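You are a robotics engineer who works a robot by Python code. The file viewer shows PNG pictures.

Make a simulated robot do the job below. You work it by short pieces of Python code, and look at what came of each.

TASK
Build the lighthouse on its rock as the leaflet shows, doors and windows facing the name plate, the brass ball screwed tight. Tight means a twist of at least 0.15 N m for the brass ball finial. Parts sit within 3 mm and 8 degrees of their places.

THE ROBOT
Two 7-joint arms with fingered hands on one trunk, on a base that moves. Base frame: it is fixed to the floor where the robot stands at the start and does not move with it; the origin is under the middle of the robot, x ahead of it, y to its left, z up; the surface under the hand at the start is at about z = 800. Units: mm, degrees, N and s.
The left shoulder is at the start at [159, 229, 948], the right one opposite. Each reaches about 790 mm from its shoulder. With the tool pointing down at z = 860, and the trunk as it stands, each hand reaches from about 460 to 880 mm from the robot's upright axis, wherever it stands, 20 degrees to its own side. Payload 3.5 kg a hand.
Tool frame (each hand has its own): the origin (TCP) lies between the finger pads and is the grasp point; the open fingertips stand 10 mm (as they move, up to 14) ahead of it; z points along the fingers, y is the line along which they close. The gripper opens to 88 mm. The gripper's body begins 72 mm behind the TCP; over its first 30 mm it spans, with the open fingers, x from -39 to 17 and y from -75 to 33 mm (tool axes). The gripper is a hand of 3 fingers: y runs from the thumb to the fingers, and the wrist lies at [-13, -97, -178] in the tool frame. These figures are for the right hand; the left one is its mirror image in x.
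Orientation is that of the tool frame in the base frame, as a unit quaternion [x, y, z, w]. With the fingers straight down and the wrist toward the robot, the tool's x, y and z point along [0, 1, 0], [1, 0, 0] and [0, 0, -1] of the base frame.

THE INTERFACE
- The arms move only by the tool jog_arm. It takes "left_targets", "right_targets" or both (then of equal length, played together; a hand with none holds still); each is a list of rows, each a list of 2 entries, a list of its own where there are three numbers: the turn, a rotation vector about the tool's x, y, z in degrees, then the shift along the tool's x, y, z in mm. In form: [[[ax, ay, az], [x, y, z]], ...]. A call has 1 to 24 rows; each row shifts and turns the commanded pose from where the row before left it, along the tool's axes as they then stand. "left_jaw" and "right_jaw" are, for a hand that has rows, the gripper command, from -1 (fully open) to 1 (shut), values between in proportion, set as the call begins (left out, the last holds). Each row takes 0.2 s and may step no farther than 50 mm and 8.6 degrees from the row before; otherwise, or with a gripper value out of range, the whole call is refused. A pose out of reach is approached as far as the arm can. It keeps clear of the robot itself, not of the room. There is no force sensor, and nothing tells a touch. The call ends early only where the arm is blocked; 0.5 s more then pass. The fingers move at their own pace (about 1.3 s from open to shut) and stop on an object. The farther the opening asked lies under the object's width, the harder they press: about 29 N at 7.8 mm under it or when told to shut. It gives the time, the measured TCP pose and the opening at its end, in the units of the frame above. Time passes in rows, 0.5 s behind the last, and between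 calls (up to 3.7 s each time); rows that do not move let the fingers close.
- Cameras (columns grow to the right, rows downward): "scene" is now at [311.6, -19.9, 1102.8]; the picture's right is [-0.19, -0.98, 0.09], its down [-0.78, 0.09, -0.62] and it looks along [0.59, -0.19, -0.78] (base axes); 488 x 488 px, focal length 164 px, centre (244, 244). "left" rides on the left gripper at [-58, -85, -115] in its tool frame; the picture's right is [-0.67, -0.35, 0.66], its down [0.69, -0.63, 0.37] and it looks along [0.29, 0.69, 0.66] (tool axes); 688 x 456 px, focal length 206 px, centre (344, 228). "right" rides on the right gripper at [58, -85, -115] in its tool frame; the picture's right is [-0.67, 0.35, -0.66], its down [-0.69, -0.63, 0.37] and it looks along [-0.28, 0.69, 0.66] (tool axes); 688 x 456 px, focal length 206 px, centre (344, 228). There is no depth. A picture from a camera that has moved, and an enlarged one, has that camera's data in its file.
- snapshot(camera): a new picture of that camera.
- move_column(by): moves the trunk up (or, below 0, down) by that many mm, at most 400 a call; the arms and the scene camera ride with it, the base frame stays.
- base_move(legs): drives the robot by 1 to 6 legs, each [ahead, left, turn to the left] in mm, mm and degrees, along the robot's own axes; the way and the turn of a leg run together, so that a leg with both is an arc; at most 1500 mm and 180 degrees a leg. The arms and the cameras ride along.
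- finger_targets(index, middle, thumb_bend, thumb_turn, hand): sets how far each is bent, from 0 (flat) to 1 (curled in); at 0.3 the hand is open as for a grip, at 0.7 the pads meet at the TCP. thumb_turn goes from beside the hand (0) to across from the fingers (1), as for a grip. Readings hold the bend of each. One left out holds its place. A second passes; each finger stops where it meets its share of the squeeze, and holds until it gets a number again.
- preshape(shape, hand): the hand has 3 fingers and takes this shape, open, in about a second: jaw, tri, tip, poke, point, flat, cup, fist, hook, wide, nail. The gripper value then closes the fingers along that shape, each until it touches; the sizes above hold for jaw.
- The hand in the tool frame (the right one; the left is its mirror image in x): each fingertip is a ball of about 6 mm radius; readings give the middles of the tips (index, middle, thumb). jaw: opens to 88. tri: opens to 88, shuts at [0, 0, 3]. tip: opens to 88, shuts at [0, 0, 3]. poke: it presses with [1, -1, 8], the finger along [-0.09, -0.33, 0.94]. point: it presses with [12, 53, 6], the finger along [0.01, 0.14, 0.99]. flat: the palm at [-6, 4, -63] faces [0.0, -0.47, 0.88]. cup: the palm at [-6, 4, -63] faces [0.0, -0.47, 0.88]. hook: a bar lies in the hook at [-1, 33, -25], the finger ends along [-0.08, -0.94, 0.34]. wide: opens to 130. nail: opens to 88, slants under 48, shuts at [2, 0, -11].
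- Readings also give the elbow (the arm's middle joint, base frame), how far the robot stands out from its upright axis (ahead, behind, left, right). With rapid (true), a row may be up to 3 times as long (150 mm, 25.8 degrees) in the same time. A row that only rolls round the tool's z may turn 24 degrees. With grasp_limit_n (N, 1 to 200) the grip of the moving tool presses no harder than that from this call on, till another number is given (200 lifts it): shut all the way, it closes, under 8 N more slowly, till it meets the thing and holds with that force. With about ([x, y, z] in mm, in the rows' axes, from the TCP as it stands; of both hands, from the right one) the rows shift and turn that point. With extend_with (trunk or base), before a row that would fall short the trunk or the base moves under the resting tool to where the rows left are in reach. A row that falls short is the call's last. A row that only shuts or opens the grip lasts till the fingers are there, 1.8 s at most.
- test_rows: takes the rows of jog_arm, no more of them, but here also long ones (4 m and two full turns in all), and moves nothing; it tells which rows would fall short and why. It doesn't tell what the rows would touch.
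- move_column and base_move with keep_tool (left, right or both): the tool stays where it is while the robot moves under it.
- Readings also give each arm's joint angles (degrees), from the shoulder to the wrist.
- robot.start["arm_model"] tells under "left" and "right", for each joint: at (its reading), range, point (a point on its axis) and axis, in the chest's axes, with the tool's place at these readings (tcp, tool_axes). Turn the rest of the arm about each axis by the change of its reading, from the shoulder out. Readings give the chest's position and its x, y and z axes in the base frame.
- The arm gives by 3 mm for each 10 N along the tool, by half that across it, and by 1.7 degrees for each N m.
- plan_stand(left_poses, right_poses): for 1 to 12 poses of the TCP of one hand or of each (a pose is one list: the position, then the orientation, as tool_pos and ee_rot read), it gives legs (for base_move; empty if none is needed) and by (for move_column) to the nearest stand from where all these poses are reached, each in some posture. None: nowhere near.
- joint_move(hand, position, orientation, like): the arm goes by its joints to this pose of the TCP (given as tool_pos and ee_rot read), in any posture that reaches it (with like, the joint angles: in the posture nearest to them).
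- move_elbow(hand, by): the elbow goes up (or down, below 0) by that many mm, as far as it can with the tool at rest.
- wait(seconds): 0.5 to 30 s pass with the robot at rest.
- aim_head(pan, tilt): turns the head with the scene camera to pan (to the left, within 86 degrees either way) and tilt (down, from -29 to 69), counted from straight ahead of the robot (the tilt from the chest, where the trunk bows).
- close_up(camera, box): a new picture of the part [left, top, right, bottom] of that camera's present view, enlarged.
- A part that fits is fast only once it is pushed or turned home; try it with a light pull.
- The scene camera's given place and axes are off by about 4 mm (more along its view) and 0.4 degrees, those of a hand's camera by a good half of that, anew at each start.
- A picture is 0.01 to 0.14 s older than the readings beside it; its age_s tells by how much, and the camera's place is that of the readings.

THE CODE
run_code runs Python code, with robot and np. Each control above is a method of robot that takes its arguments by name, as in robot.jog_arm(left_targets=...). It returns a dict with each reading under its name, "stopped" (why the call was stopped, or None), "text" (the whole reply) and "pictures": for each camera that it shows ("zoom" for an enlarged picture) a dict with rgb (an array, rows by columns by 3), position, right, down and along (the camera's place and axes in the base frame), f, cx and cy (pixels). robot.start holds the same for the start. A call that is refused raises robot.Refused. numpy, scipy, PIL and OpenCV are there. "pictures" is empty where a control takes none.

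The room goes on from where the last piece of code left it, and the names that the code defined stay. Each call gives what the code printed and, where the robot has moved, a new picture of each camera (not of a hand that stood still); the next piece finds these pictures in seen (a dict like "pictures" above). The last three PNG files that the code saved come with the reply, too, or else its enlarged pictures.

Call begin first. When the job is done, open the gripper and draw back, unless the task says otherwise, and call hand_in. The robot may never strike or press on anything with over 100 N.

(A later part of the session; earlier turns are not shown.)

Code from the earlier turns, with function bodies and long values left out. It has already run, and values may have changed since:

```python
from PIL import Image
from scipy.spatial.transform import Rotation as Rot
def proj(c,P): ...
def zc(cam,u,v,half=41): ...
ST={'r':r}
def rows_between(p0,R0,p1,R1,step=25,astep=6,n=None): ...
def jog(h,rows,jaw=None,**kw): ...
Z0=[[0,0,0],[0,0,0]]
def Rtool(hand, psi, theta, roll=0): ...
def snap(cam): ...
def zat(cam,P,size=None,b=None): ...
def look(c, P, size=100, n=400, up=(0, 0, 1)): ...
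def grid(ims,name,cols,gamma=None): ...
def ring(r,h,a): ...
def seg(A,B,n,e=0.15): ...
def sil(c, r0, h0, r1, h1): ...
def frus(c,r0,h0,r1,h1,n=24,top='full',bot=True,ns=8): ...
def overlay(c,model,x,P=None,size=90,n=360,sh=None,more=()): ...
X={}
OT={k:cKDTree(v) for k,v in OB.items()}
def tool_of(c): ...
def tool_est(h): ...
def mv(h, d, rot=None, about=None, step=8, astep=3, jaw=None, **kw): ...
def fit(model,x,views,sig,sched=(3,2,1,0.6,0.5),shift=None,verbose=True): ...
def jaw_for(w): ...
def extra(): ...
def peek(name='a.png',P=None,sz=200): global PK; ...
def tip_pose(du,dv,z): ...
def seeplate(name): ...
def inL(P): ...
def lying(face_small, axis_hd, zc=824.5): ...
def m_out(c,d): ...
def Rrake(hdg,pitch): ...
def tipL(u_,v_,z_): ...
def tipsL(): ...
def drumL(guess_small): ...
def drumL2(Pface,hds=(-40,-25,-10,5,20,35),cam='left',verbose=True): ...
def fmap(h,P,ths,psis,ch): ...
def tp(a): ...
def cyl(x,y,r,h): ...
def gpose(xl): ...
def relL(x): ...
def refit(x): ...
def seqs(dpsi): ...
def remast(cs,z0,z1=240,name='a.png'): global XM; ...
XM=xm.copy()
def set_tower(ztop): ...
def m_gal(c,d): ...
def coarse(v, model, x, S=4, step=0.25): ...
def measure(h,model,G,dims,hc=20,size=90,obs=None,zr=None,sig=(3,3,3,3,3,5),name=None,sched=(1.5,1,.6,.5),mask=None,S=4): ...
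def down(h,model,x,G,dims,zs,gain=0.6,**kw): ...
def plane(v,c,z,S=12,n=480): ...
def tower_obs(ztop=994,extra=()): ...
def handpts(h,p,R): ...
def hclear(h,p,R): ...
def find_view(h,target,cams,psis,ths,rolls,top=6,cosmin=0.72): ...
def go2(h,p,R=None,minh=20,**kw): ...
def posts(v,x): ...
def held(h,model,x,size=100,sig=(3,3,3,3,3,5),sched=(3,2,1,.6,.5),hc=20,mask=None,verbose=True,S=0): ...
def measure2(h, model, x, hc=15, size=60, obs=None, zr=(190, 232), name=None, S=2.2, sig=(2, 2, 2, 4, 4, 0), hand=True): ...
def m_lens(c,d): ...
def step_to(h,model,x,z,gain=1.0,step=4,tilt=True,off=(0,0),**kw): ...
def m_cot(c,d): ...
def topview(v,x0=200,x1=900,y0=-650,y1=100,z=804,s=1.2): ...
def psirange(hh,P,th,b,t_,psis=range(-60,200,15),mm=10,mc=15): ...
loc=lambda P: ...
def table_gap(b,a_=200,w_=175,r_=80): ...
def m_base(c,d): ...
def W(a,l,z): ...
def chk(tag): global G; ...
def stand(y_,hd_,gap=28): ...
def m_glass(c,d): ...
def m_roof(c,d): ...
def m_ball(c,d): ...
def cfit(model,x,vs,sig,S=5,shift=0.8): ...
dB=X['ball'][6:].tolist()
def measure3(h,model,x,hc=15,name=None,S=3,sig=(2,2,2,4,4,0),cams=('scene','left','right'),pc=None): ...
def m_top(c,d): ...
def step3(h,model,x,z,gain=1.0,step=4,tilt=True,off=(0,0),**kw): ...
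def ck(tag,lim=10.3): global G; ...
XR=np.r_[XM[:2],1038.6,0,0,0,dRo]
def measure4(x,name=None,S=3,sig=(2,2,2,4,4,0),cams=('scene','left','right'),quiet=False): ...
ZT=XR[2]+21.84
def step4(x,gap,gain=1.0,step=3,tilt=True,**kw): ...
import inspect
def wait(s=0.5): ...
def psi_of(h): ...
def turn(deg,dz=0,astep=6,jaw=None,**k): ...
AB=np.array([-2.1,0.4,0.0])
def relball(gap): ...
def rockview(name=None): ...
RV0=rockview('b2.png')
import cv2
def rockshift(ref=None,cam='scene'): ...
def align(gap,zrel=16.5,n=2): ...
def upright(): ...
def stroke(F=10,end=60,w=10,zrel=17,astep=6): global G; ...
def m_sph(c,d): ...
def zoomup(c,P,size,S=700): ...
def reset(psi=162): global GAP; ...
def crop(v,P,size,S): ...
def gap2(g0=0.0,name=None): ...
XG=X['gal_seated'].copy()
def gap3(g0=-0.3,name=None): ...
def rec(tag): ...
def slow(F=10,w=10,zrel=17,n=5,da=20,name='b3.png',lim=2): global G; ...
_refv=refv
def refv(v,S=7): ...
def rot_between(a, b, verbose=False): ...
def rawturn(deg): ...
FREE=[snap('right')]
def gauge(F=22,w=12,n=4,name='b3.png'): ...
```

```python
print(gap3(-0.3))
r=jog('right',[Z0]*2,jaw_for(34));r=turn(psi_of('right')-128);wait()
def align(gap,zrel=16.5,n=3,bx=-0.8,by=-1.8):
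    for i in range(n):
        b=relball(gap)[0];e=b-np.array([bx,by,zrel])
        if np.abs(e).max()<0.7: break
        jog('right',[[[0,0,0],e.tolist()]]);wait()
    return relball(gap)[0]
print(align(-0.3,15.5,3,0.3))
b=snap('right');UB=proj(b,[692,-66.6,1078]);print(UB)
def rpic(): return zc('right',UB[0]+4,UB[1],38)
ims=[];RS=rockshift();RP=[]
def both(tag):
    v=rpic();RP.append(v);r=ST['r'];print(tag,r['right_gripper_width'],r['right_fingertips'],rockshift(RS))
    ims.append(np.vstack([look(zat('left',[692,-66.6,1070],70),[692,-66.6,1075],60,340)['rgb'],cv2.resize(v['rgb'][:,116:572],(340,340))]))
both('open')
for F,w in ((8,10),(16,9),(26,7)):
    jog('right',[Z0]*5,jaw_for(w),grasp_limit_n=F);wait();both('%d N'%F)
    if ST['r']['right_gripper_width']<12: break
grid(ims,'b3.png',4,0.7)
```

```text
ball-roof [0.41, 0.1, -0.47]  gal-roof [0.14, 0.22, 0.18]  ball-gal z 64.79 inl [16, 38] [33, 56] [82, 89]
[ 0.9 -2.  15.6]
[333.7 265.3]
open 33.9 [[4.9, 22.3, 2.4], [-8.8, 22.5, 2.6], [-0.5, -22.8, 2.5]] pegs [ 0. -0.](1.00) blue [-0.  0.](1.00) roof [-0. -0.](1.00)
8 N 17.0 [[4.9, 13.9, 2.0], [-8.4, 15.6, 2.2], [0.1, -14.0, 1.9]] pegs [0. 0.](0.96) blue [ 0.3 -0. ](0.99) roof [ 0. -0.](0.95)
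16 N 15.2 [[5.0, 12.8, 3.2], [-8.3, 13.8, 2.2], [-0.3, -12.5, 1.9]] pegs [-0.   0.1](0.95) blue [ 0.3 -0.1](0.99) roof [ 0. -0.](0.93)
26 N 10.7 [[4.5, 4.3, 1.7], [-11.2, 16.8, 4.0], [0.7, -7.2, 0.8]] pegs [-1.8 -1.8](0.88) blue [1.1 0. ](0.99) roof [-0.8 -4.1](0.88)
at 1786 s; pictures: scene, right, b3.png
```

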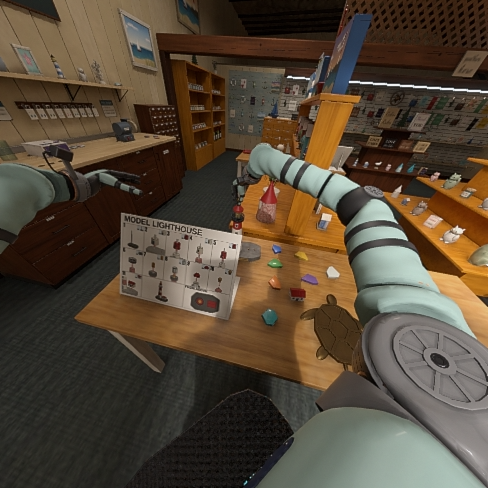

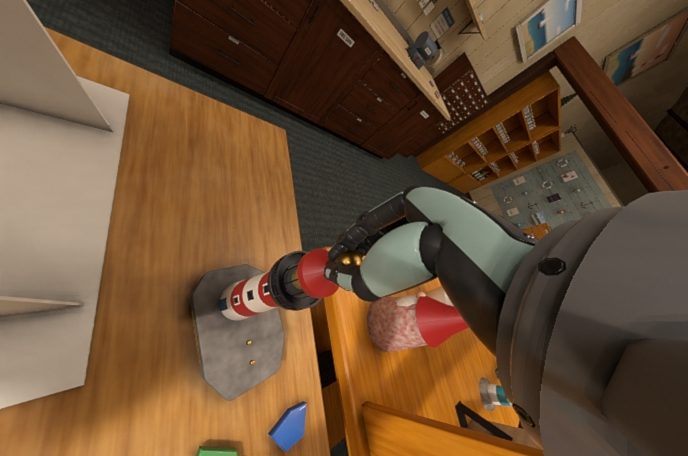

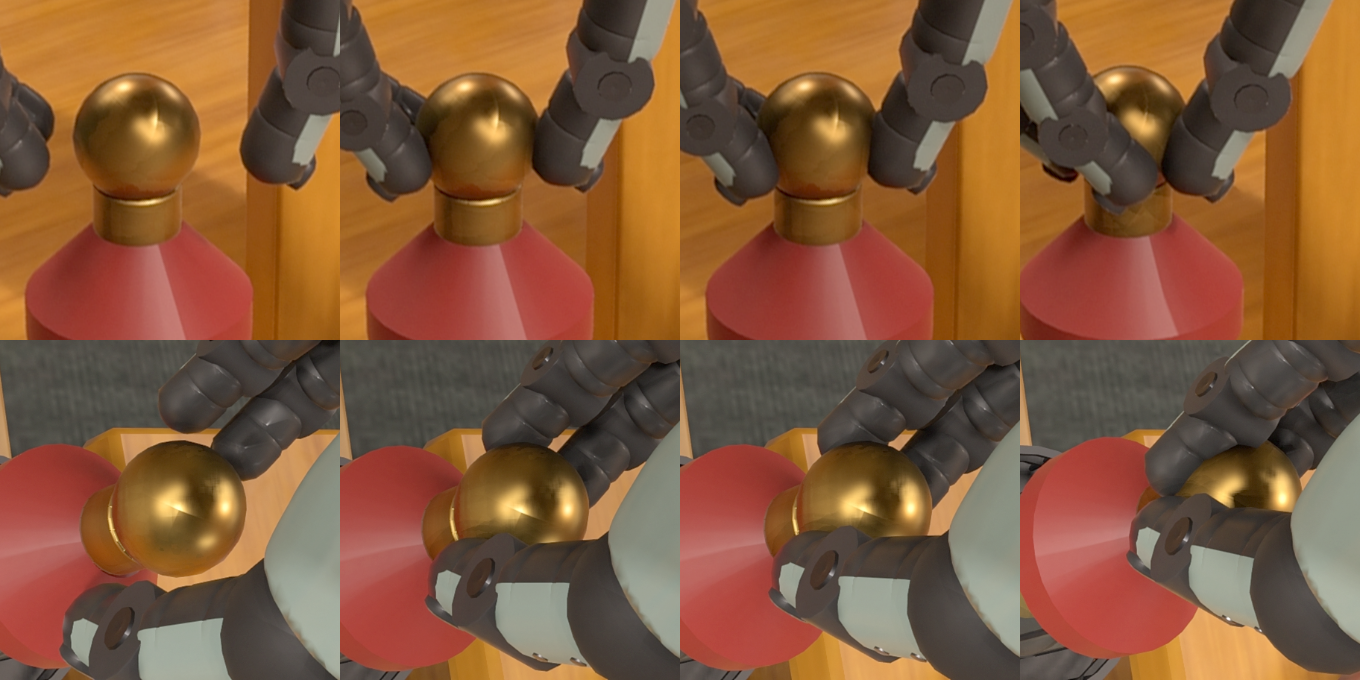

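```python
ims=[]
for F,w in ((12,9),(5,12),(5,18),(5,34)):
    jog('right',[Z0]*4,jaw_for(w),grasp_limit_n=F);wait();both('%d N w%d'%(F,w))
grid(ims,'b3.png',4,0.7);print(gap3(-0.3,'b1.png'))
```

```text
12 N w9 12.5 [[4.5, 4.3, 1.7], [-9.1, 18.0, 4.6], [0.5, -7.8, 1.0]] pegs [-1.7 -1.9](0.86) blue [1. 0.](0.99) roof [-0.2 -4.2](0.89)
5 N w12 12.9 [[5.6, 6.5, 2.0], [-8.9, 18.5, 5.5], [0.1, -9.2, 0.3]] pegs [-1.6 -1.8](0.87) blue [1.  0.1](1.00) roof [-0.5 -4. ](0.88)
5 N w18 17.8 [[4.9, 8.5, 1.7], [-9.6, 20.0, 4.0], [0.5, -9.5, 0.9]] pegs [-1.2 -1.8](0.88) blue [1.  0.1](0.99) roof [-0.9 -4. ](0.88)
5 N w34 35.4 [[4.7, 23.0, 2.8], [-9.0, 23.4, 3.1], [-0.3, -23.8, 2.7]] pegs [-1.2 -1.7](0.89) blue [ 0.1 -0. ](1.00) roof [-1.  -3.6](0.85)
ball-roof [-0.41, 0.32, -0.64]  gal-roof [0.06, -0.18, -0.48]  ball-gal z 65.28 inl [22, 13] [17, 24] [58, 26]
at 1794 s; pictures: scene, right, b3.png, b1.png
```

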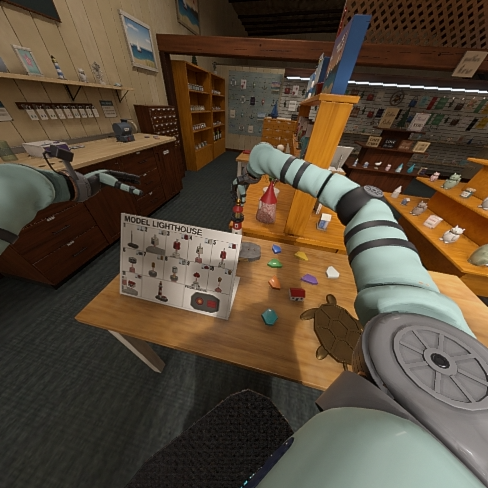

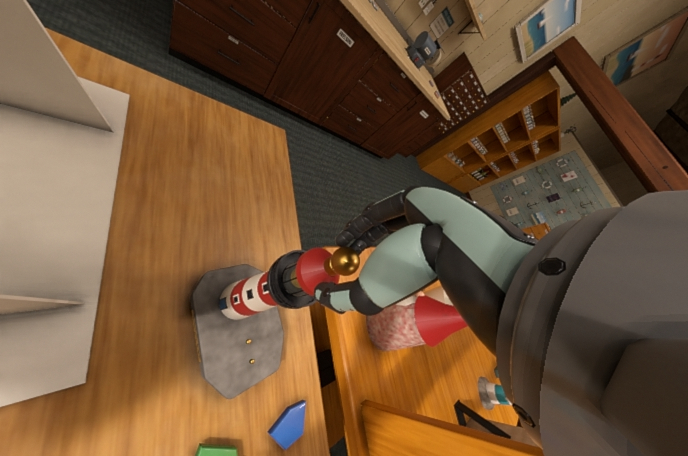

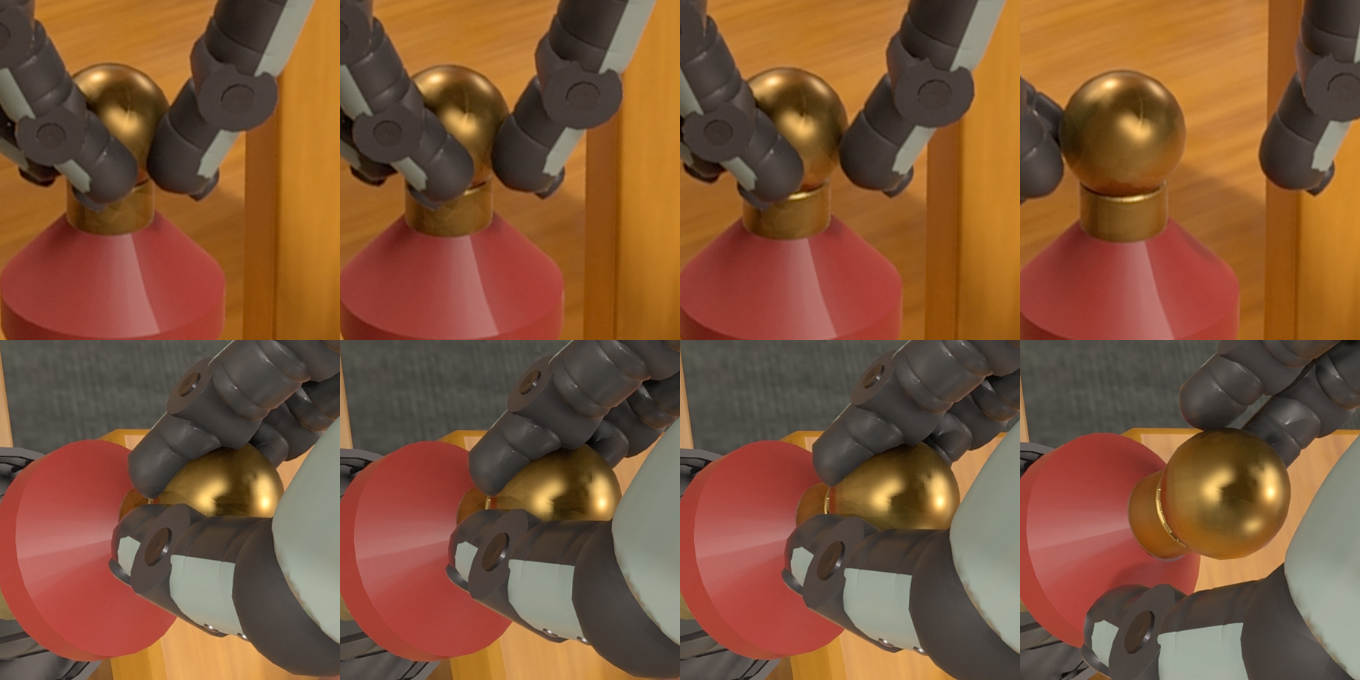

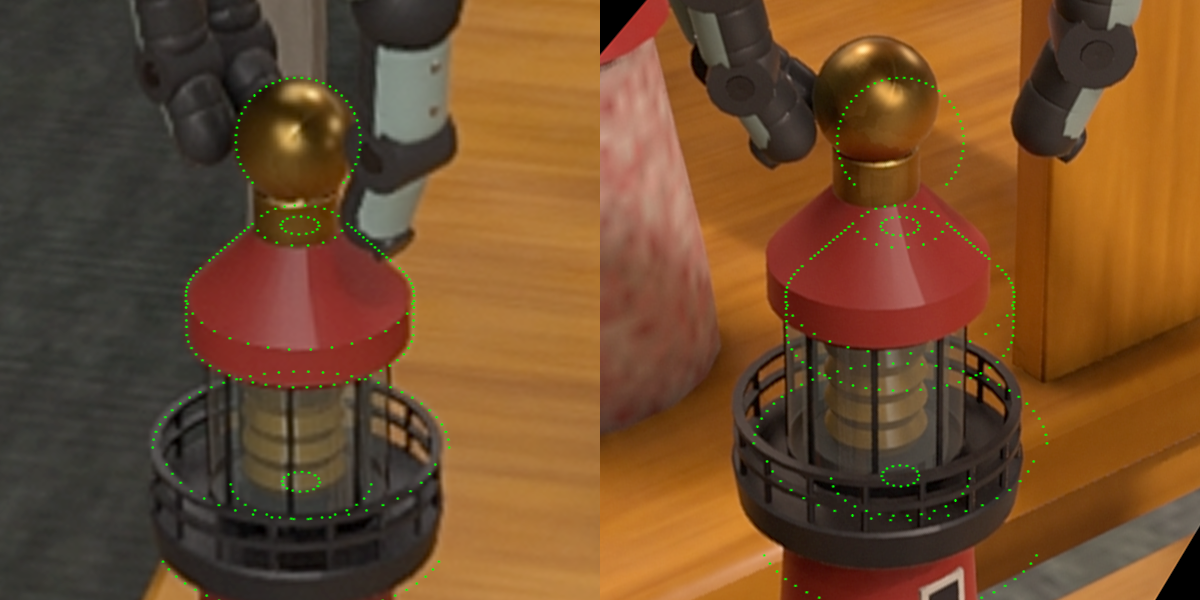

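```python
jog('right',[Z0]*2,jaw_for(60),grasp_limit_n=15);mv('right',[0,0,35]);wait();print(rockshift(RS))
print({k:X[k] for k in X})
vs=[zat(c,[698,-66,1045],130) for c in ('scene','left','right')]
xr=XR.copy();xr[0]+=7;xr[1]+=1
xr=cfit(m_roof,xr,vs,[3,3,1,2,2,0]+[0]*5,S=6)
grid([overlay(v,m_roof,xr,[698,-66,1045],110,450) for v in ST['cv']],'b1.png',3,0.8)
grid([zat(c,[700,-100,900],330) for c in ('scene','left','right')],'b2.png',2,0.8)
```

```text
pegs [-1.2 -1.7](0.90) blue [ 0. -0.](0.99) roof [-0.9 -3.6](0.86)
{'wbig': array([ 693.8,  -64.5,  826.9,   -0.4,   -0.1, -175.6,   29. ,   26. ,   40.7,   10.6]), 'rbig': array([ 694.3,  -65.5,  868.3,   -0.3,    0.3, -174.9,   26.1,   23.2,   40.7,   10.6]), 'rsmall': array([836.8, 283.4, 802.6,   0. ,   0. , 100. ,  20.6,  17.8,  41.4,  10.4]), 'wbig_old': array([725.4, 245.8, 800. ,   0. ,   0. ,  68.3,  29.1,  26. ,  41. ,  10.6]), 'wsmall': array([653.6, 190.1, 800.3,   0. ,   0. , 104.2,  23.6,  20.8,  40.8,  10.6]), 'wsmall_seated': array([ 694.4,  -64.2,  910.8,   -0.2,    0.1, -173.1,   23.6,   20.8,   40.8,   10.6]), 'rsmall_seated': array([ 694.4,  -64.5,  952.7,   -0.2,    0.1, -174.9,   20.6,   17.8,   40.8,   10.6]), 'gal_seated': array([694. , -64.6, 995. ,  -0.2,  -0. ,   0. ,  27.8,  19.4,  25.9,  13.2,  11.4,   3.5]), 'lens_seated': array([ 694.3,  -62.7, 1008.1,    0. ,    0.1,  185. ,    9.9,   29.6,    8.3,    3.5,    2.6]), 'cot': array([ 477. , -329.1,  799.1,    0. ,    0. ,  180.2,   18.9,   25.7,   27.8,   20.6,   27.2,   43.3]), 'glass': array([ 297.6, -220.1,  800.8,    0. ,    0. ,    0. ,   17.4,   35. ]), 'roof': array([307.9, -64.6, 800.8,   0. ,   0. ,   0. ,  20.9,   7.8,   7.9,  21.8,   3.5]), 'ball': array([ 499.5, -153.3,  800.9,    0. ,    0. ,    0. ,   11.2,   18. ,    7.8,    7.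 ]), 'glass_seated': array([ 694.6,  -67.1, 1003. ,   -0.2,   -2.9,  185. ,   17.4,   35. ]), 'roof_seated': array([ 692.2,  -66.5, 1039.2,    0.2,    0.3,  185. ,   20.9,    7.8,    7.9,   21.8,    3.5])}
[705.75, -65.1, 1038.38, -0.06, 0.02, 0.0, 20.88, 7.76, 7.91, 21.84, 3.47] sd [0.48, 0.13, 0.27, 0.15, 0.15] inl [92, 92, 79] of 126 rms 0.10
at 1797 s; pictures: scene, right, b1.png, b2.png
```

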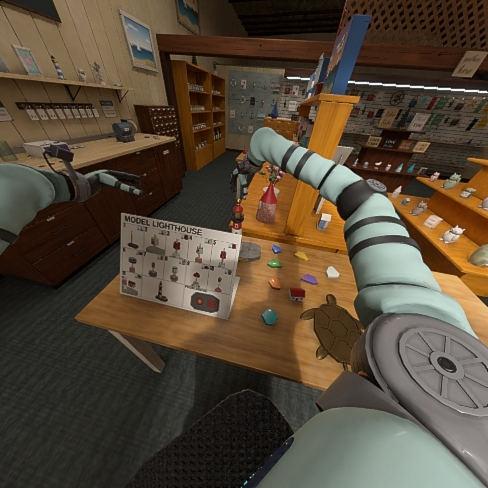

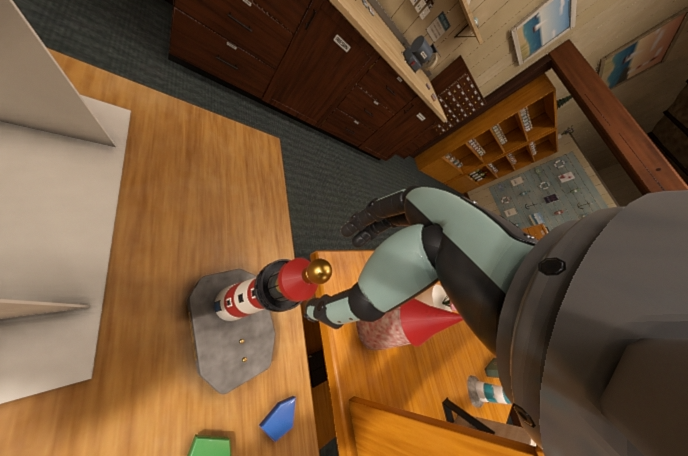

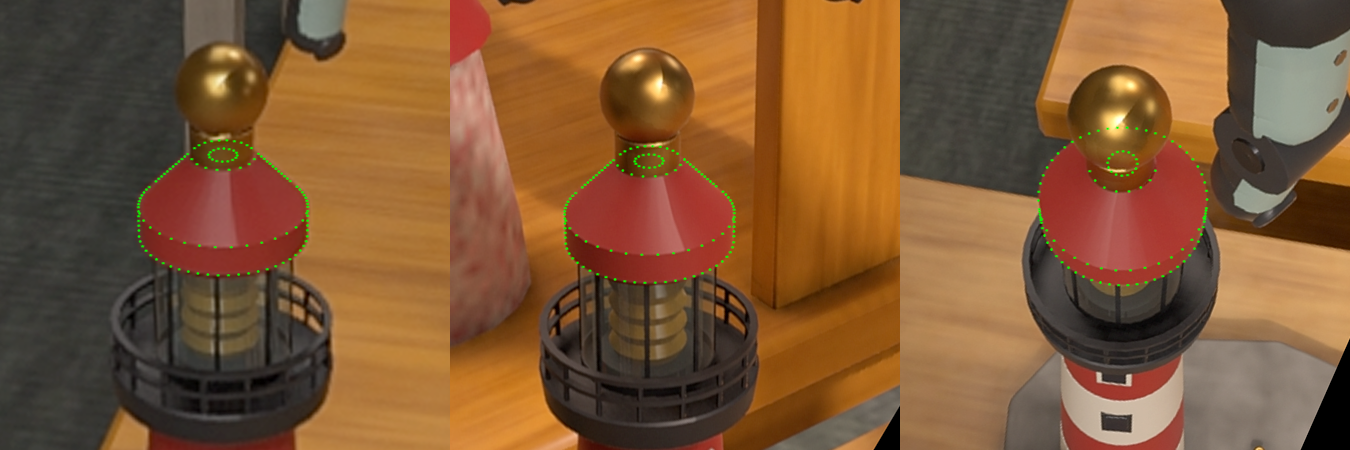

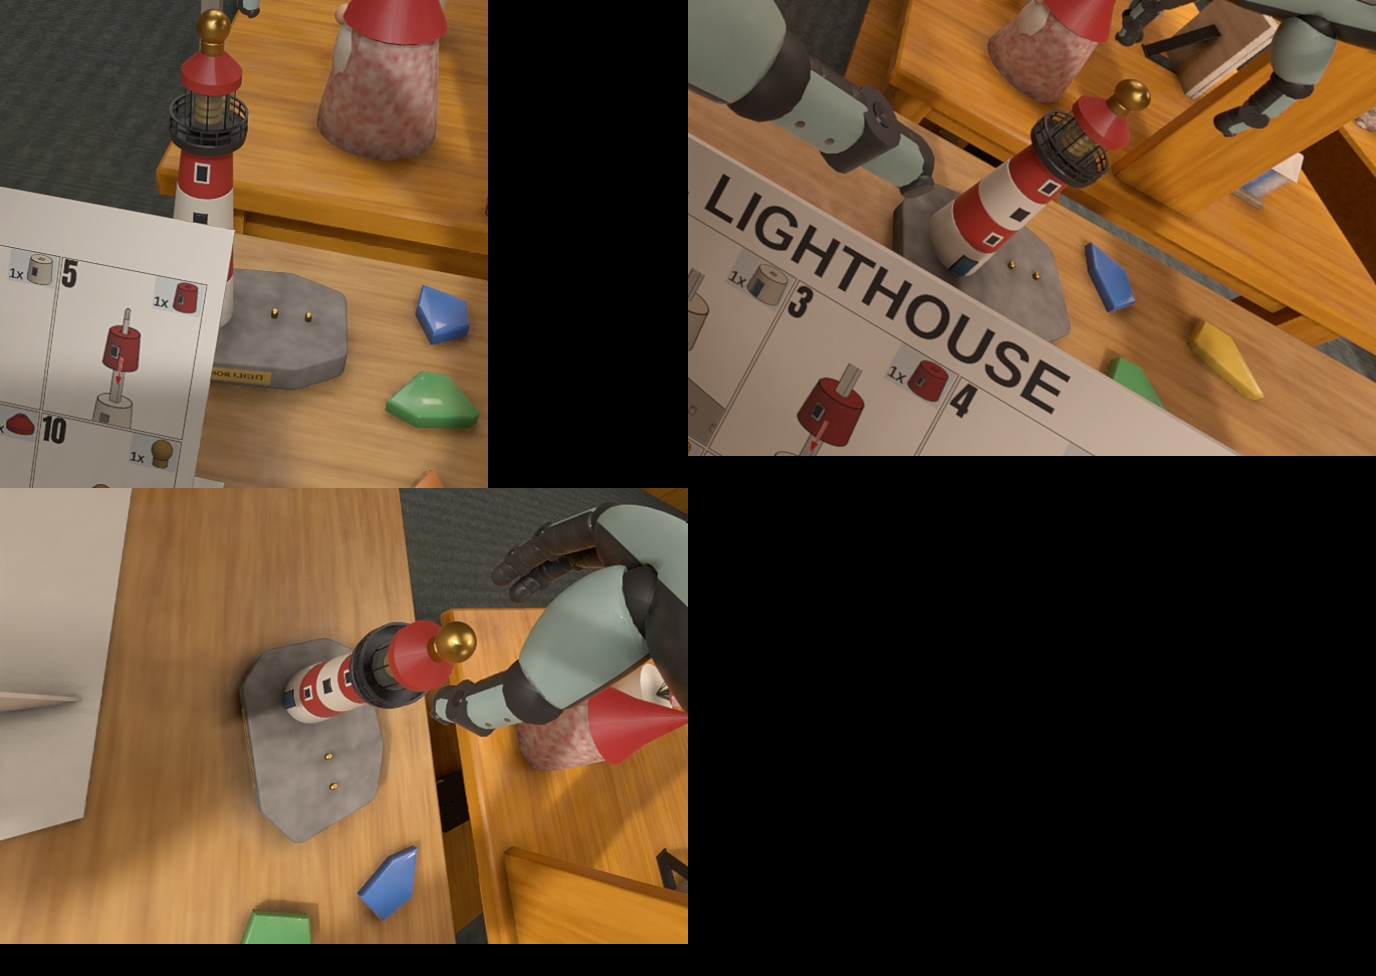

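```python
RV1=rockview()
def tv(v,z,c=(700,-150),half=150,n=600):
    a=(np.arange(n)+.5)/n*2*half-half;Xg,Yg=np.meshgrid(c[0]-a,c[1]-a,indexing='ij');P=np.stack([Xg,Yg,np.full_like(Xg,z)],-1).reshape(-1,3)
    uv=proj(v,P).reshape(n,n,2).astype(np.float32)-0.5;return cv2.remap(v['rgb'],uv[...,0],uv[...,1],cv2.INTER_CUBIC)
vr=zat('right',[700,-120,830],300)
grid([tv(RV0[0],827),tv(RV1[0],827),tv(vr,827),tv(vr,800.5)],'b2.png',2,0.8)
```

```text
at 1797 s; pictures: b2.png
```

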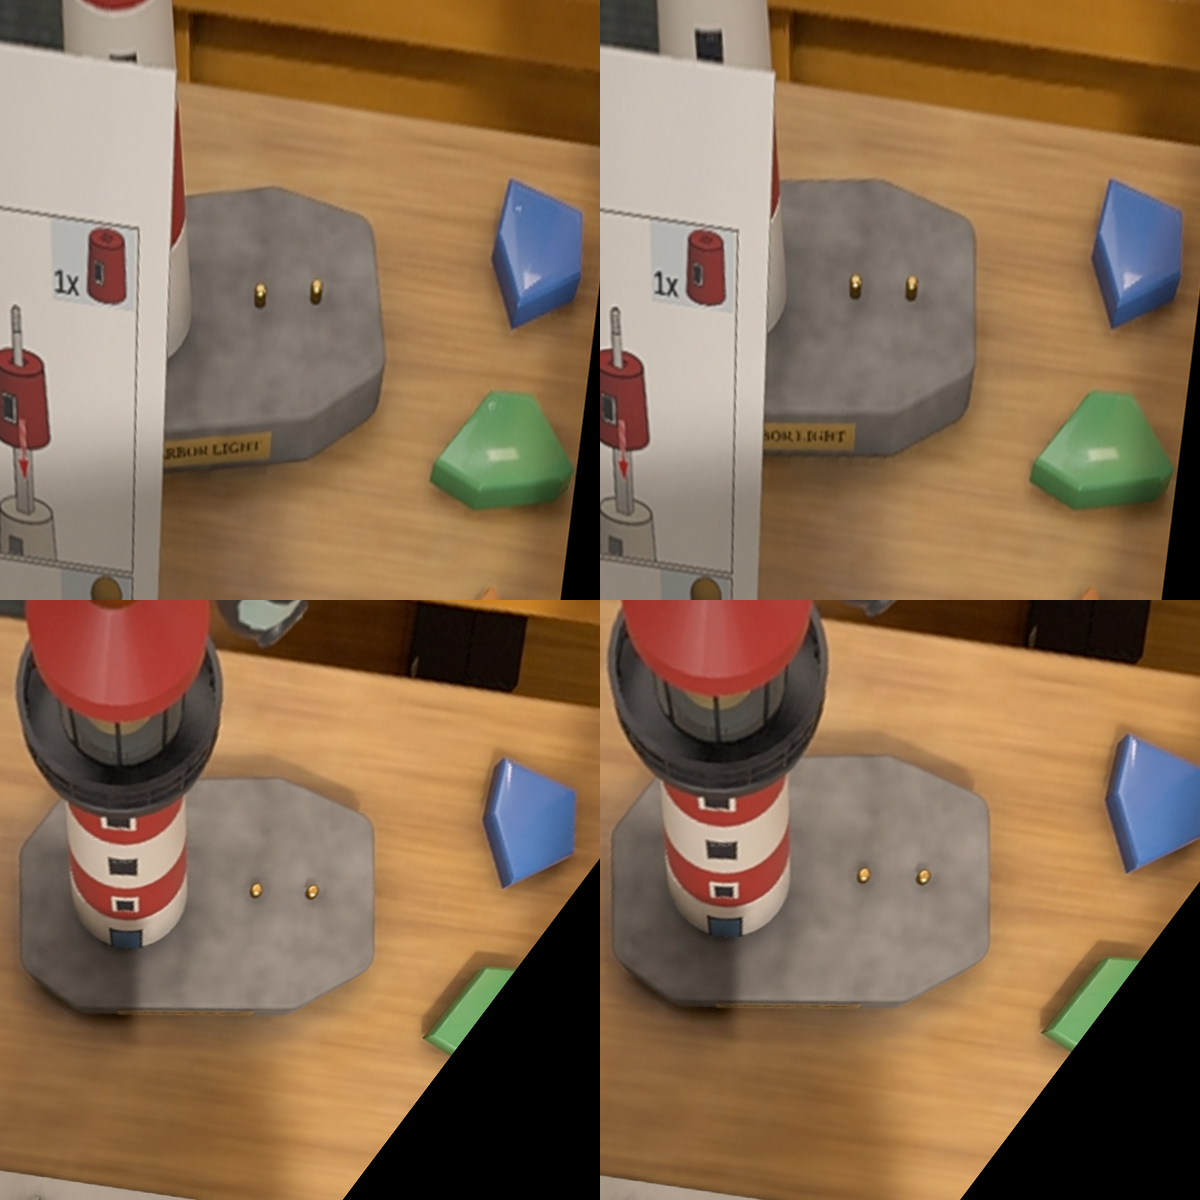

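```python
print(OT.keys() if isinstance(OT,dict) else type(OT))
vs=[zat(c,[702,-65,1045],130) for c in ('scene','left','right')]
for v in vs:
    xr=XR.copy();xr[:2]=[702,-64.8];o,r_,u,s=coarse(v,m_roof,xr,8);v2=dict(v,position=v['position']-o[0]*r_-o[1]*u)
    xx=fit(m_roof,xr,[v2],[3,3,0,0,0,0]+[0]*5,(1,.6,.5),verbose=False)
    d=o[0]*r_+o[1]*u;a=np.cross(r_,u);print(v['cam'],o,'on z plane',xx[:2]+(d-a*d[2]/a[2])[:2],ST['inl'],v['position'])
print(ST['r']['text'])
```

```text
dict_keys(['leaflet', 'table', 'shelftable', 'gnome', 'upright', 'mast', 'gems', 'cottage'])
scene [0.5 1.5] on z plane [705.4 -65. ] [101] [ 102.3 -100.5 1376.2]
left [-2.8  1.2] on z plane [706.3 -64.9] [96] [ 419.9  231.5 1278.7]
right [0.8 2.8] on z plane [705.2 -65.4] [48] [ 591.2  -71.  1226.5]
time: 1796.7
left_tool_pos: [537.7, 206.4, 1182.2]
left_ee_rot: [0.401, 0.725, -0.27, 0.49]
left_gripper_width: 86.4
left_shape: jaw
left_bend: [0.3, 0.3, 0.3, 0.97]
left_fingertips: [[-5.1, 49.0, 1.5], [9.4, 49.8, 3.3], [0.6, -49.8, 0.7]]
left_joint angles: [81.7, 28.8, -35.7, 64.4, 93.8, -50.4, 72.8]
left_elbow: [96.1, 299.9, 1132.3]
right_tool_pos: [698.1, -66.2, 1114.6]
right_ee_rot: [0.437, 0.899, -0.004, 0.001]
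right_gripper_width: 57.0
right_shape: jaw
right_bend: [0.43, 0.43, 0.46, 0.99]
right_fingertips: [[5.5, 35.5, 3.2], [-9.5, 35.8, 3.2], [-0.3, -35.5, 1.6]]
right_joint angles: [90.4, 70.6, -64.6, 69.8, 107.2, -79.6, 40.6]
right_elbow: [443.6, -344.4, 1232.4]
trunk travel left (down, up): [-241.0, 214.0]
robot x, y, heading: [-40.4, -137.4, 34.8]
stands out: [739.0, 264.0, 361.0, 510.0]
chest position: [-31.3, -134.1, 1165.1]
chest axes: [[0.813, 0.5688, -0.1248], [-0.5732, 0.8194, 0.001], [0.1028, 0.0707, 0.9922]]
head pan, tilt: [-31.9, 35.0]
at 1797 s; pictures: 4690_zoom.png, 4692_zoom.png, 4694_zoom.png
```

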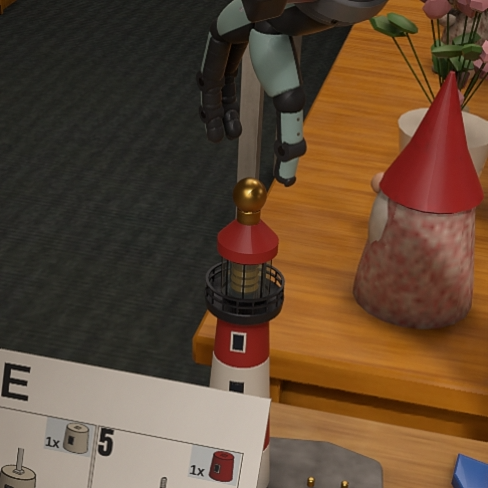

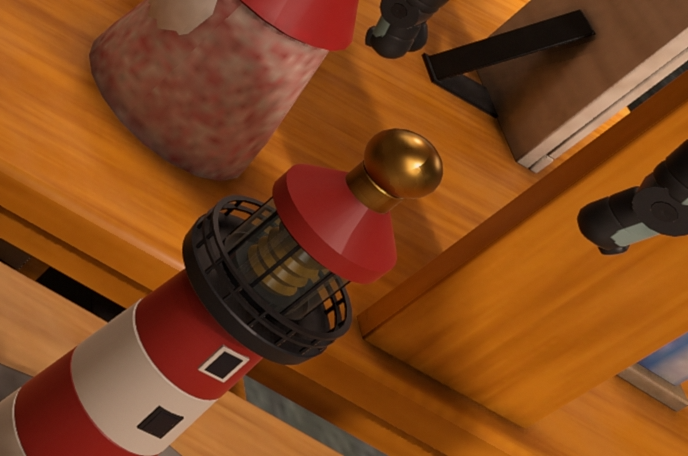

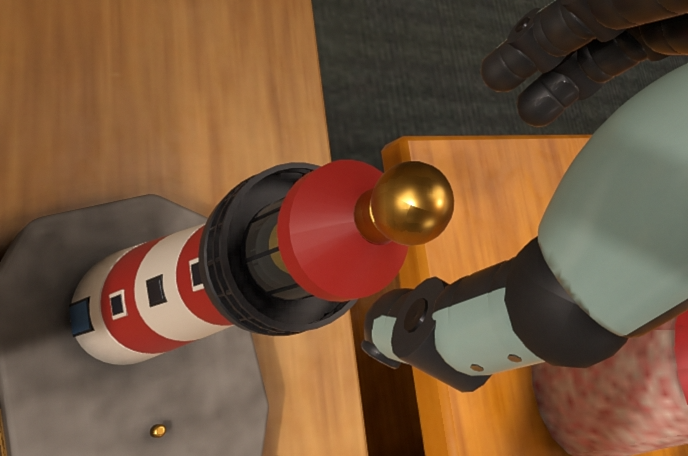

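```python
XM[:2]=[705.5,-65.0];XR[:2]=XM[:2];XG[:2]=XM[:2];XM[5]=180
tower_obs(994,extra=[(28,995),(28,1005),(28,1014),(18,1025),(21,1038),(21,1046),(12,1056),(11,1078)])
def m_fr(c,d): return frus(c,d[0],0,d[1],d[2],top='far',n=30,ns=14)[0:4]
vs=[zat(c,[705,-65,930],270) for c in ('scene','left','right')]
def m_stack(c,d):
    E=[]
    for z0,rb in zip(d[:4],(29.0,26.1,23.6,20.6)):
        a0,da=sil(c,rb,z0,rb-2.9,z0+41);E.append(ring(rb,z0,a0+np.linspace(-da,da,24)*0.95))
        for s in(-1,1): b=a0+s*da;E.append(seg([rb*np.cos(b),rb*np.sin(b),z0],[(rb-2.9)*np.cos(b),(rb-2.9)*np.sin(b),z0+41],10))
    return E
xs=np.r_[705,-65,826.5,0,0,0,0,42,84,126]
for v in vs[1:]:
    o,r_,u,s=coarse(v,m_stack,xs,5);v2=dict(v,position=v['position']-o[0]*r_-o[1]*u);print(v['cam'],o)
xs=cfit(m_stack,xs,vs[1:],[3,3,1,2,2,0,0,1,1,1],S=5)
grid([overlay(v,m_stack,xs,[705,-65,930],280,650) for v in ST['cv']],'b1.png',2,0.8)
```

```text
left [-1.5  0.5]
right [0.  0.2]
[706.66, -64.55, 825.41, 0.23, -0.11, 0.0, 0.0, 42.48, 83.6, 126.43] sd [0.59, 0.58, 0.59, 0.04, 0.06, 0.2, 0.22, 0.27] inl [114, 100] of 176 rms 0.10
at 1797 s; pictures: b1.png
```

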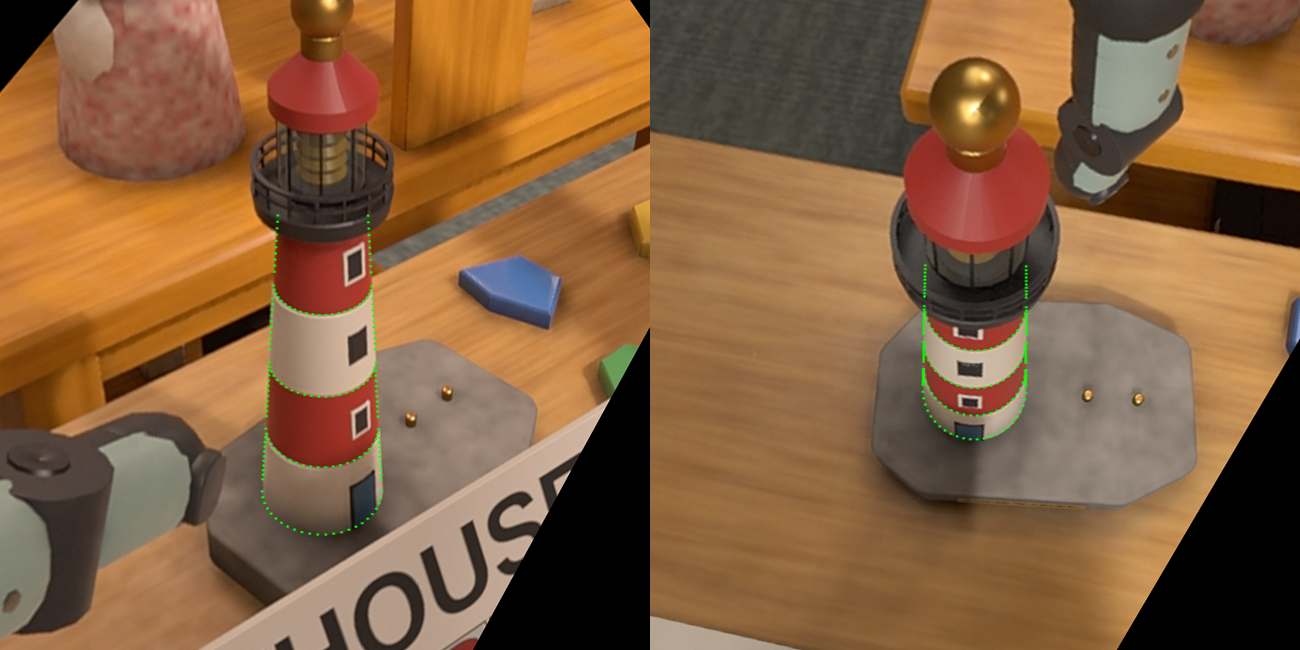

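```python
src=inspect.getsource(rot_between).replace('(az>-5)','(az>28)');exec(src)
PTS={'pegs':[703,-141,832],'blue':[748,-275,810],'roof':[705.5,-65,1030]}
BC=np.array([705.5,-65,1078.]);UB=None
jog('right',[Z0],jaw_for(44),grasp_limit_n=18)
p,R=tool_est('right');R1=Rtool('right',152,90);p1=np.array([705.5,-65,p[2]])-R1@AB;jog('right',rows_between(p,R,p1,R1,10,6));wait()
print(relball(-0.3)[0],upright());mv('right',[0,0,-20]);wait();print(relball(-0.3)[0]);mv('right',[0,0,-10]);wait()
print(align(-0.3,19.5,3,0.6),upright())
DA=6;NS=8
def back(n=NS): jog('right',[[[0,0,-DA],[0,0,0]]]*(n+1),about=AB.tolist());rawturn(DA);wait()
def sweep():
    F=[snap('right')]
    for i in range(NS): rawturn(DA);wait();F.append(snap('right'))
    return F
back(0);FREE=sweep();print(relball(-0.3)[0]);back();F2=sweep();back()
with np.printoptions(precision=2):
    B2=np.array([rot_between(a,b)[0] for a,b in zip(FREE,F2)]);print(B2.T);print(rot_between(FREE[0],snap('right')),rot_between(FREE[-1],F2[-1])[1])
print(relball(-0.3)[0],psi_of('right'))
v=zat('right',BC,30);Image.fromarray(crop(v,BC,32,900)).save('b2.png')
```

```text
[-1.8 -1.5 50.9] [-0. -0. -0.]
[-0.9 -2.5 30.2]
[ 1.3 -2.9 18.6] [ 0.1 -0.   0. ]
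[ 0.7 -4.2 19.2]
[[-0.26  0.01 -0.13  0.18 -0.09 -0.15  0.21 -0.04  0.01]
 [ 0.1   0.51  0.17 -0.17  0.12  0.18  0.5   0.03  0.06]
 [ 0.34  0.06 -0.   -0.05  0.16  0.24 -0.03 -0.05  0.11]]
(array([-0.07,  0.09,  0.25]), 224) 11
[ 0.5 -2.5 18.8] 151.87181852080118
at 1831 s; pictures: scene, right, b2.png
```

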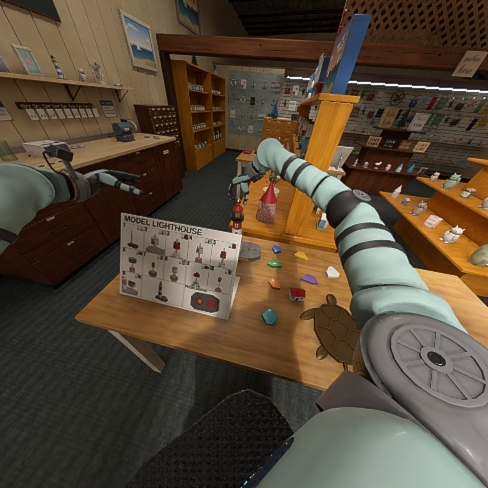

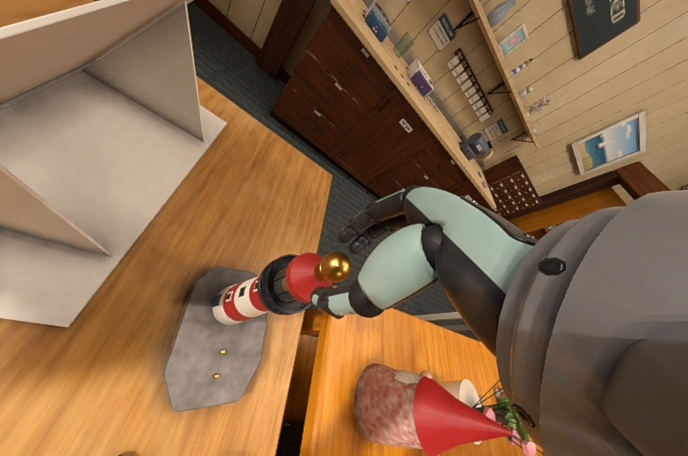

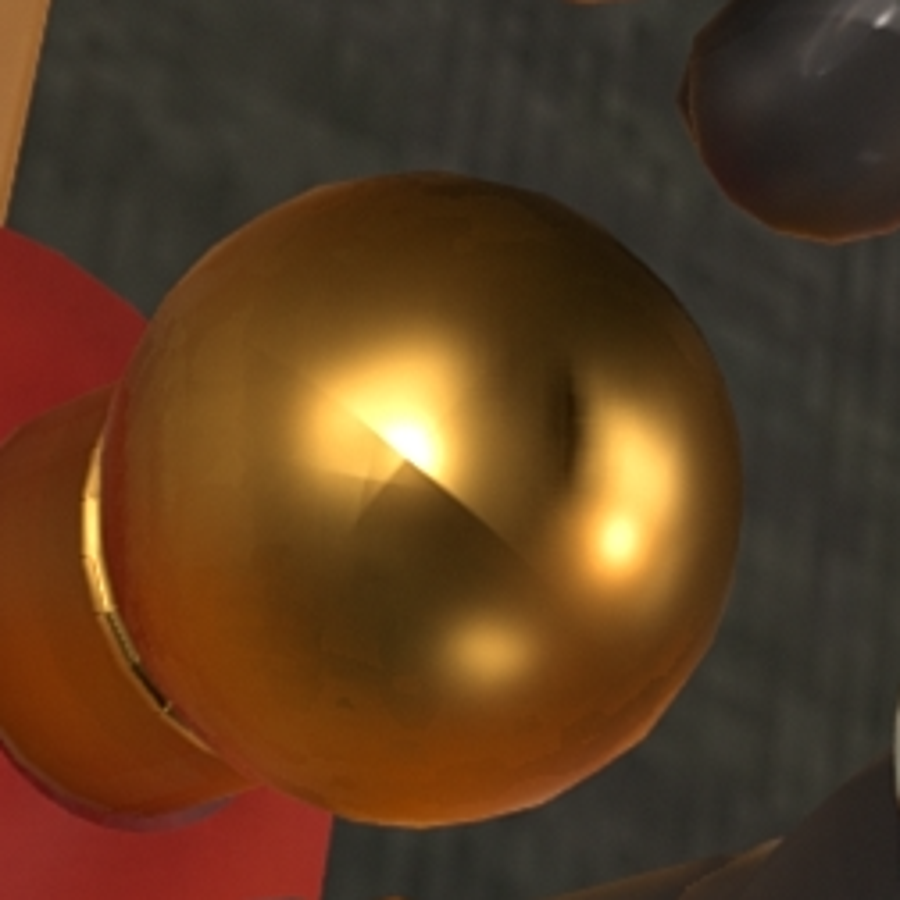

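```python
def ballfit(v,x0=None):
    xb=np.r_[XM[0],XM[1],ZT-0.3,0,0,0,dB] if x0 is None else x0.copy()
    o,r_,u,s=coarse(v,m_roof,XR,7);xb[:3]+=o[0]*r_+o[1]*u
    o,r_,u,s=coarse(v,m_sph,xb,1.5);xb[:3]+=o[0]*r_+o[1]*u
    return fit(m_sph,xb,[v],[1,1,1,0,0,0]+[0]*4,(1,.6,.4),verbose=False)
def unwrap(v,xb,a0=90,a1=250,s=6):
    # the collar's upper edge and the ball's lower part, unrolled by world heading
    A=np.radians(np.arange(a0,a1,1/s));prof=[(7.77,z) for z in np.arange(4,6.6,0.1)]+[(7.77-t*0.07,6.6+t*0.07) for t in range(0,40)]
    P=np.array([[xb[:3]+[r*np.cos(a),r*np.sin(a),z] for a in A] for r,z in prof[::-1]])
    uv=(proj(v,P.reshape(-1,3))-0.5).reshape(len(prof),len(A),2).astype(np.float32);im=cv2.remap(v['rgb'],uv[...,0],uv[...,1],cv2.INTER_CUBIC)
    im=cv2.resize(im,None,fx=1,fy=1.5)
    for a in range(a0,a1,15): cv2.line(im,((a-a0)*s,0),((a-a0)*s,10),(0,255,0),1)
    return im
def strip():
    v=zat('right',BC-[0,0,8],30);return unwrap(v,ballfit(v),120,290)
ims=[strip()]
for i in range(4): rawturn(5);wait();ims.append(strip())
jog('right',[[[0,0,-6.5],[0,0,0]]]*4,about=AB.tolist());rawturn(6);wait();ims.append(strip())
grid(ims,'b2.png',1,0.8)
```

```text
at 1838 s; pictures: scene, b2.png
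```

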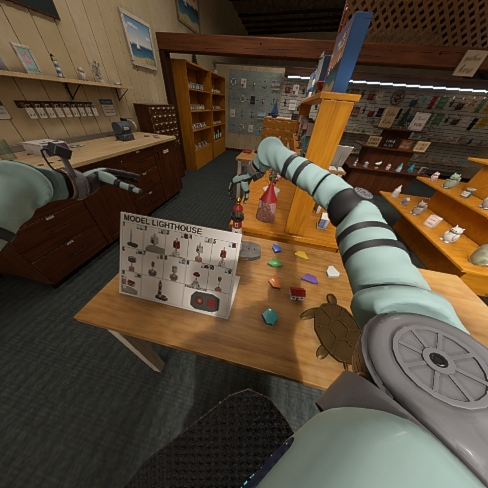

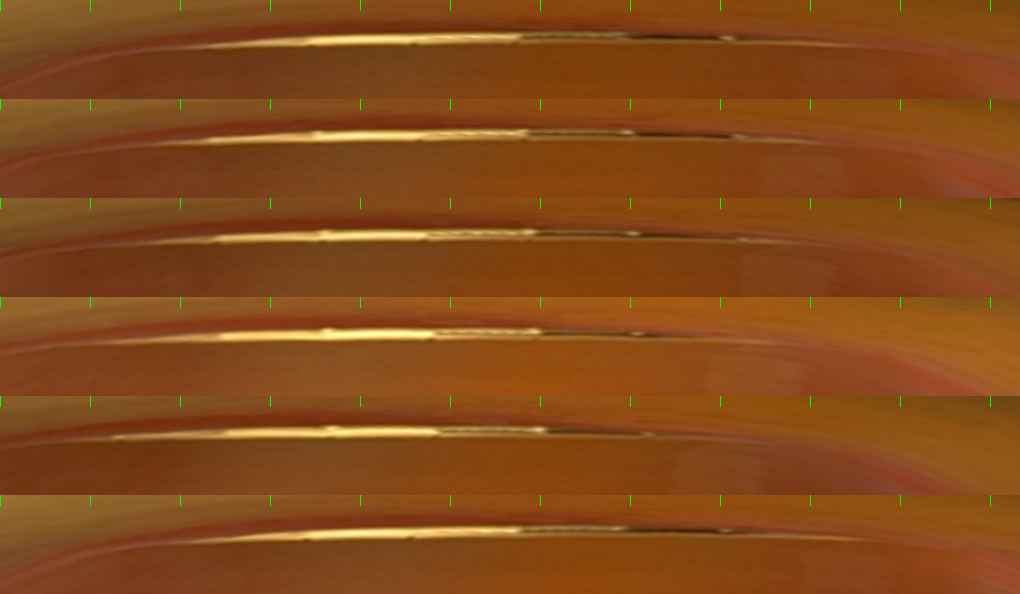

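```python
STR=[strip()]
def trial(deg,F=18,w=9,da=3.0,lag=False):
    RS=rockshift();b=relball(-0.3)[0]
    r=jog('right',[Z0]*6,jaw_for(w),grasp_limit_n=F);print('grip',b,r['right_gripper_width'],r['right_fingertips'],rockshift(RS));f0=np.array(r['right_fingertips'])
    n=int(round(deg/da));done=0;L=[]
    for i in range(n):
        r=rawturn(da);done+=da;s=rockshift(RS);f=np.array(r['right_fingertips'])
        if lag: wait();L.append(np.mean([rot_between(Fr[i+1],snap('right'))[0][2] for Fr in (FREE,F2)]))
        print(' %.0f'%done,r['right_gripper_width'],r['right_fingertips'],s,np.round(L[-1:],2))
        sh=[np.abs(np.array(t.split(']')[0].split(),float)).max() for t in s.split('[')[1:]]
        if sh[0]>2 or sh[2]>3 or np.abs(f-f0)[:,:2].max()>4.5: print('stop');break
    jog('right',[Z0]*3,jaw_for(44));wait()
    if lag: print('released',np.mean([rot_between(Fr[i+1],snap('right'))[0][2] for Fr in (FREE,F2)]),'mean lag',np.mean(L))
    k=int(np.ceil((done+6)/7));jog('right',[[[0,0,-(done+6)/k],[0,0,0]]]*k,about=AB.tolist());rawturn(6);wait();STR.append(strip());print('after',rockshift(RS))
trial(9)
grid(STR,'b2.png',1,0.8)
```

```text
grip [ 1.3 -2.8 18.6] 15.3 [[4.9, 13.0, 2.0], [-8.7, 12.0, 3.1], [-1.0, -14.5, 2.1]] pegs [ 0.  -0.2](0.96) blue [-0.3  0.1](0.99) roof [0.1 0. ](0.96)
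 3 14.9 [[3.8, 13.0, 3.3], [-8.7, 12.0, 3.1], [-1.3, -13.9, 1.6]] pegs [ 0.  -0.2](0.98) blue [-0.2  0.1](0.99) roof [ 0.1 -0. ](0.98) []
 6 14.9 [[3.8, 13.0, 3.3], [-9.2, 13.4, 2.5], [-1.8, -11.9, 2.8]] pegs [ 0.1 -0.1](0.98) blue [0.  0.1](0.99) roof [0.1 0. ](0.98) []
 9 14.1 [[4.1, 11.9, 3.3], [-9.9, 12.2, 3.1], [-1.8, -11.9, 2.8]] pegs [ 0.1 -0.1](0.98) blue [0.  0.1](0.98) roof [ 0.2 -0. ](0.97) []
after pegs [ 0. -0.](1.00) blue [0. 0.](1.00) roof [-0.  0.](0.99)
at 1846 s; pictures: scene, b2.png
```

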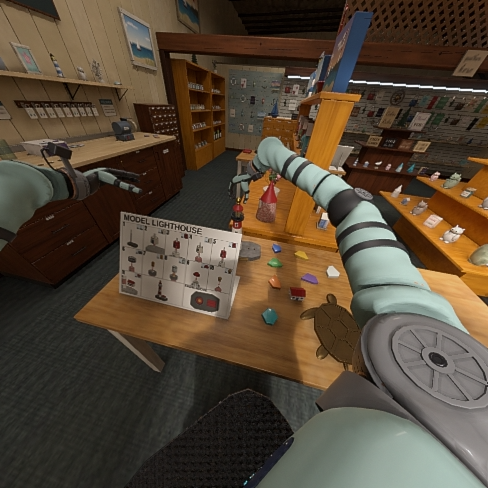

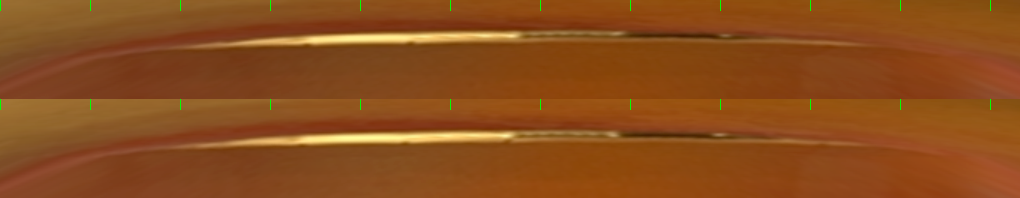

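```python
trial(24,da=6,lag=True)
grid(STR,'b2.png',1,0.8)
```

```text
grip [ 0.6 -2.5 18.4] 16.1 [[4.9, 12.8, 3.4], [-9.7, 12.2, 3.6], [0.9, -13.9, 1.8]] pegs [ 0.1 -0.1](0.99) blue [-0.1  0.1](1.00) roof [ 0.1 -0. ](0.99)
 6 15.6 [[5.4, 11.7, 2.9], [-9.7, 12.2, 3.6], [-0.6, -14.0, 1.8]] pegs [ 0.1 -0.1](0.99) blue [-0.   0.1](0.98) roof [ 0.1 -0. ](0.98) [0.1]
 12 15.3 [[5.4, 11.7, 2.9], [-9.7, 12.2, 3.6], [-0.6, -14.0, 1.8]] pegs [ 0.2 -0.2](0.99) blue [-0.2  0.2](0.98) roof [ 0.2 -0. ](0.98) [-0.1]
 18 15.1 [[5.3, 10.7, 3.5], [-9.7, 12.2, 3.6], [-1.4, -13.5, 2.0]] pegs [ 0.2 -0.2](0.98) blue [-0.3  0.2](0.97) roof [ 0.3 -0.1](0.98) [-0.1]
 24 14.5 [[7.1, 11.3, 2.7], [-9.6, 12.5, 4.2], [-1.1, -12.9, 0.9]] pegs [0.2 0.1](0.94) blue [-0.4  0.2](0.96) roof [ 0.3 -0.3](0.95) [0.2]
released 0.2027144095171502 mean lag 0.0207444559249239
after pegs [0.5 0.5](0.96) blue [-1.2  6.2](0.99) roof [0.5 0.1](0.93)
at 1858 s; pictures: scene, b2.png
```

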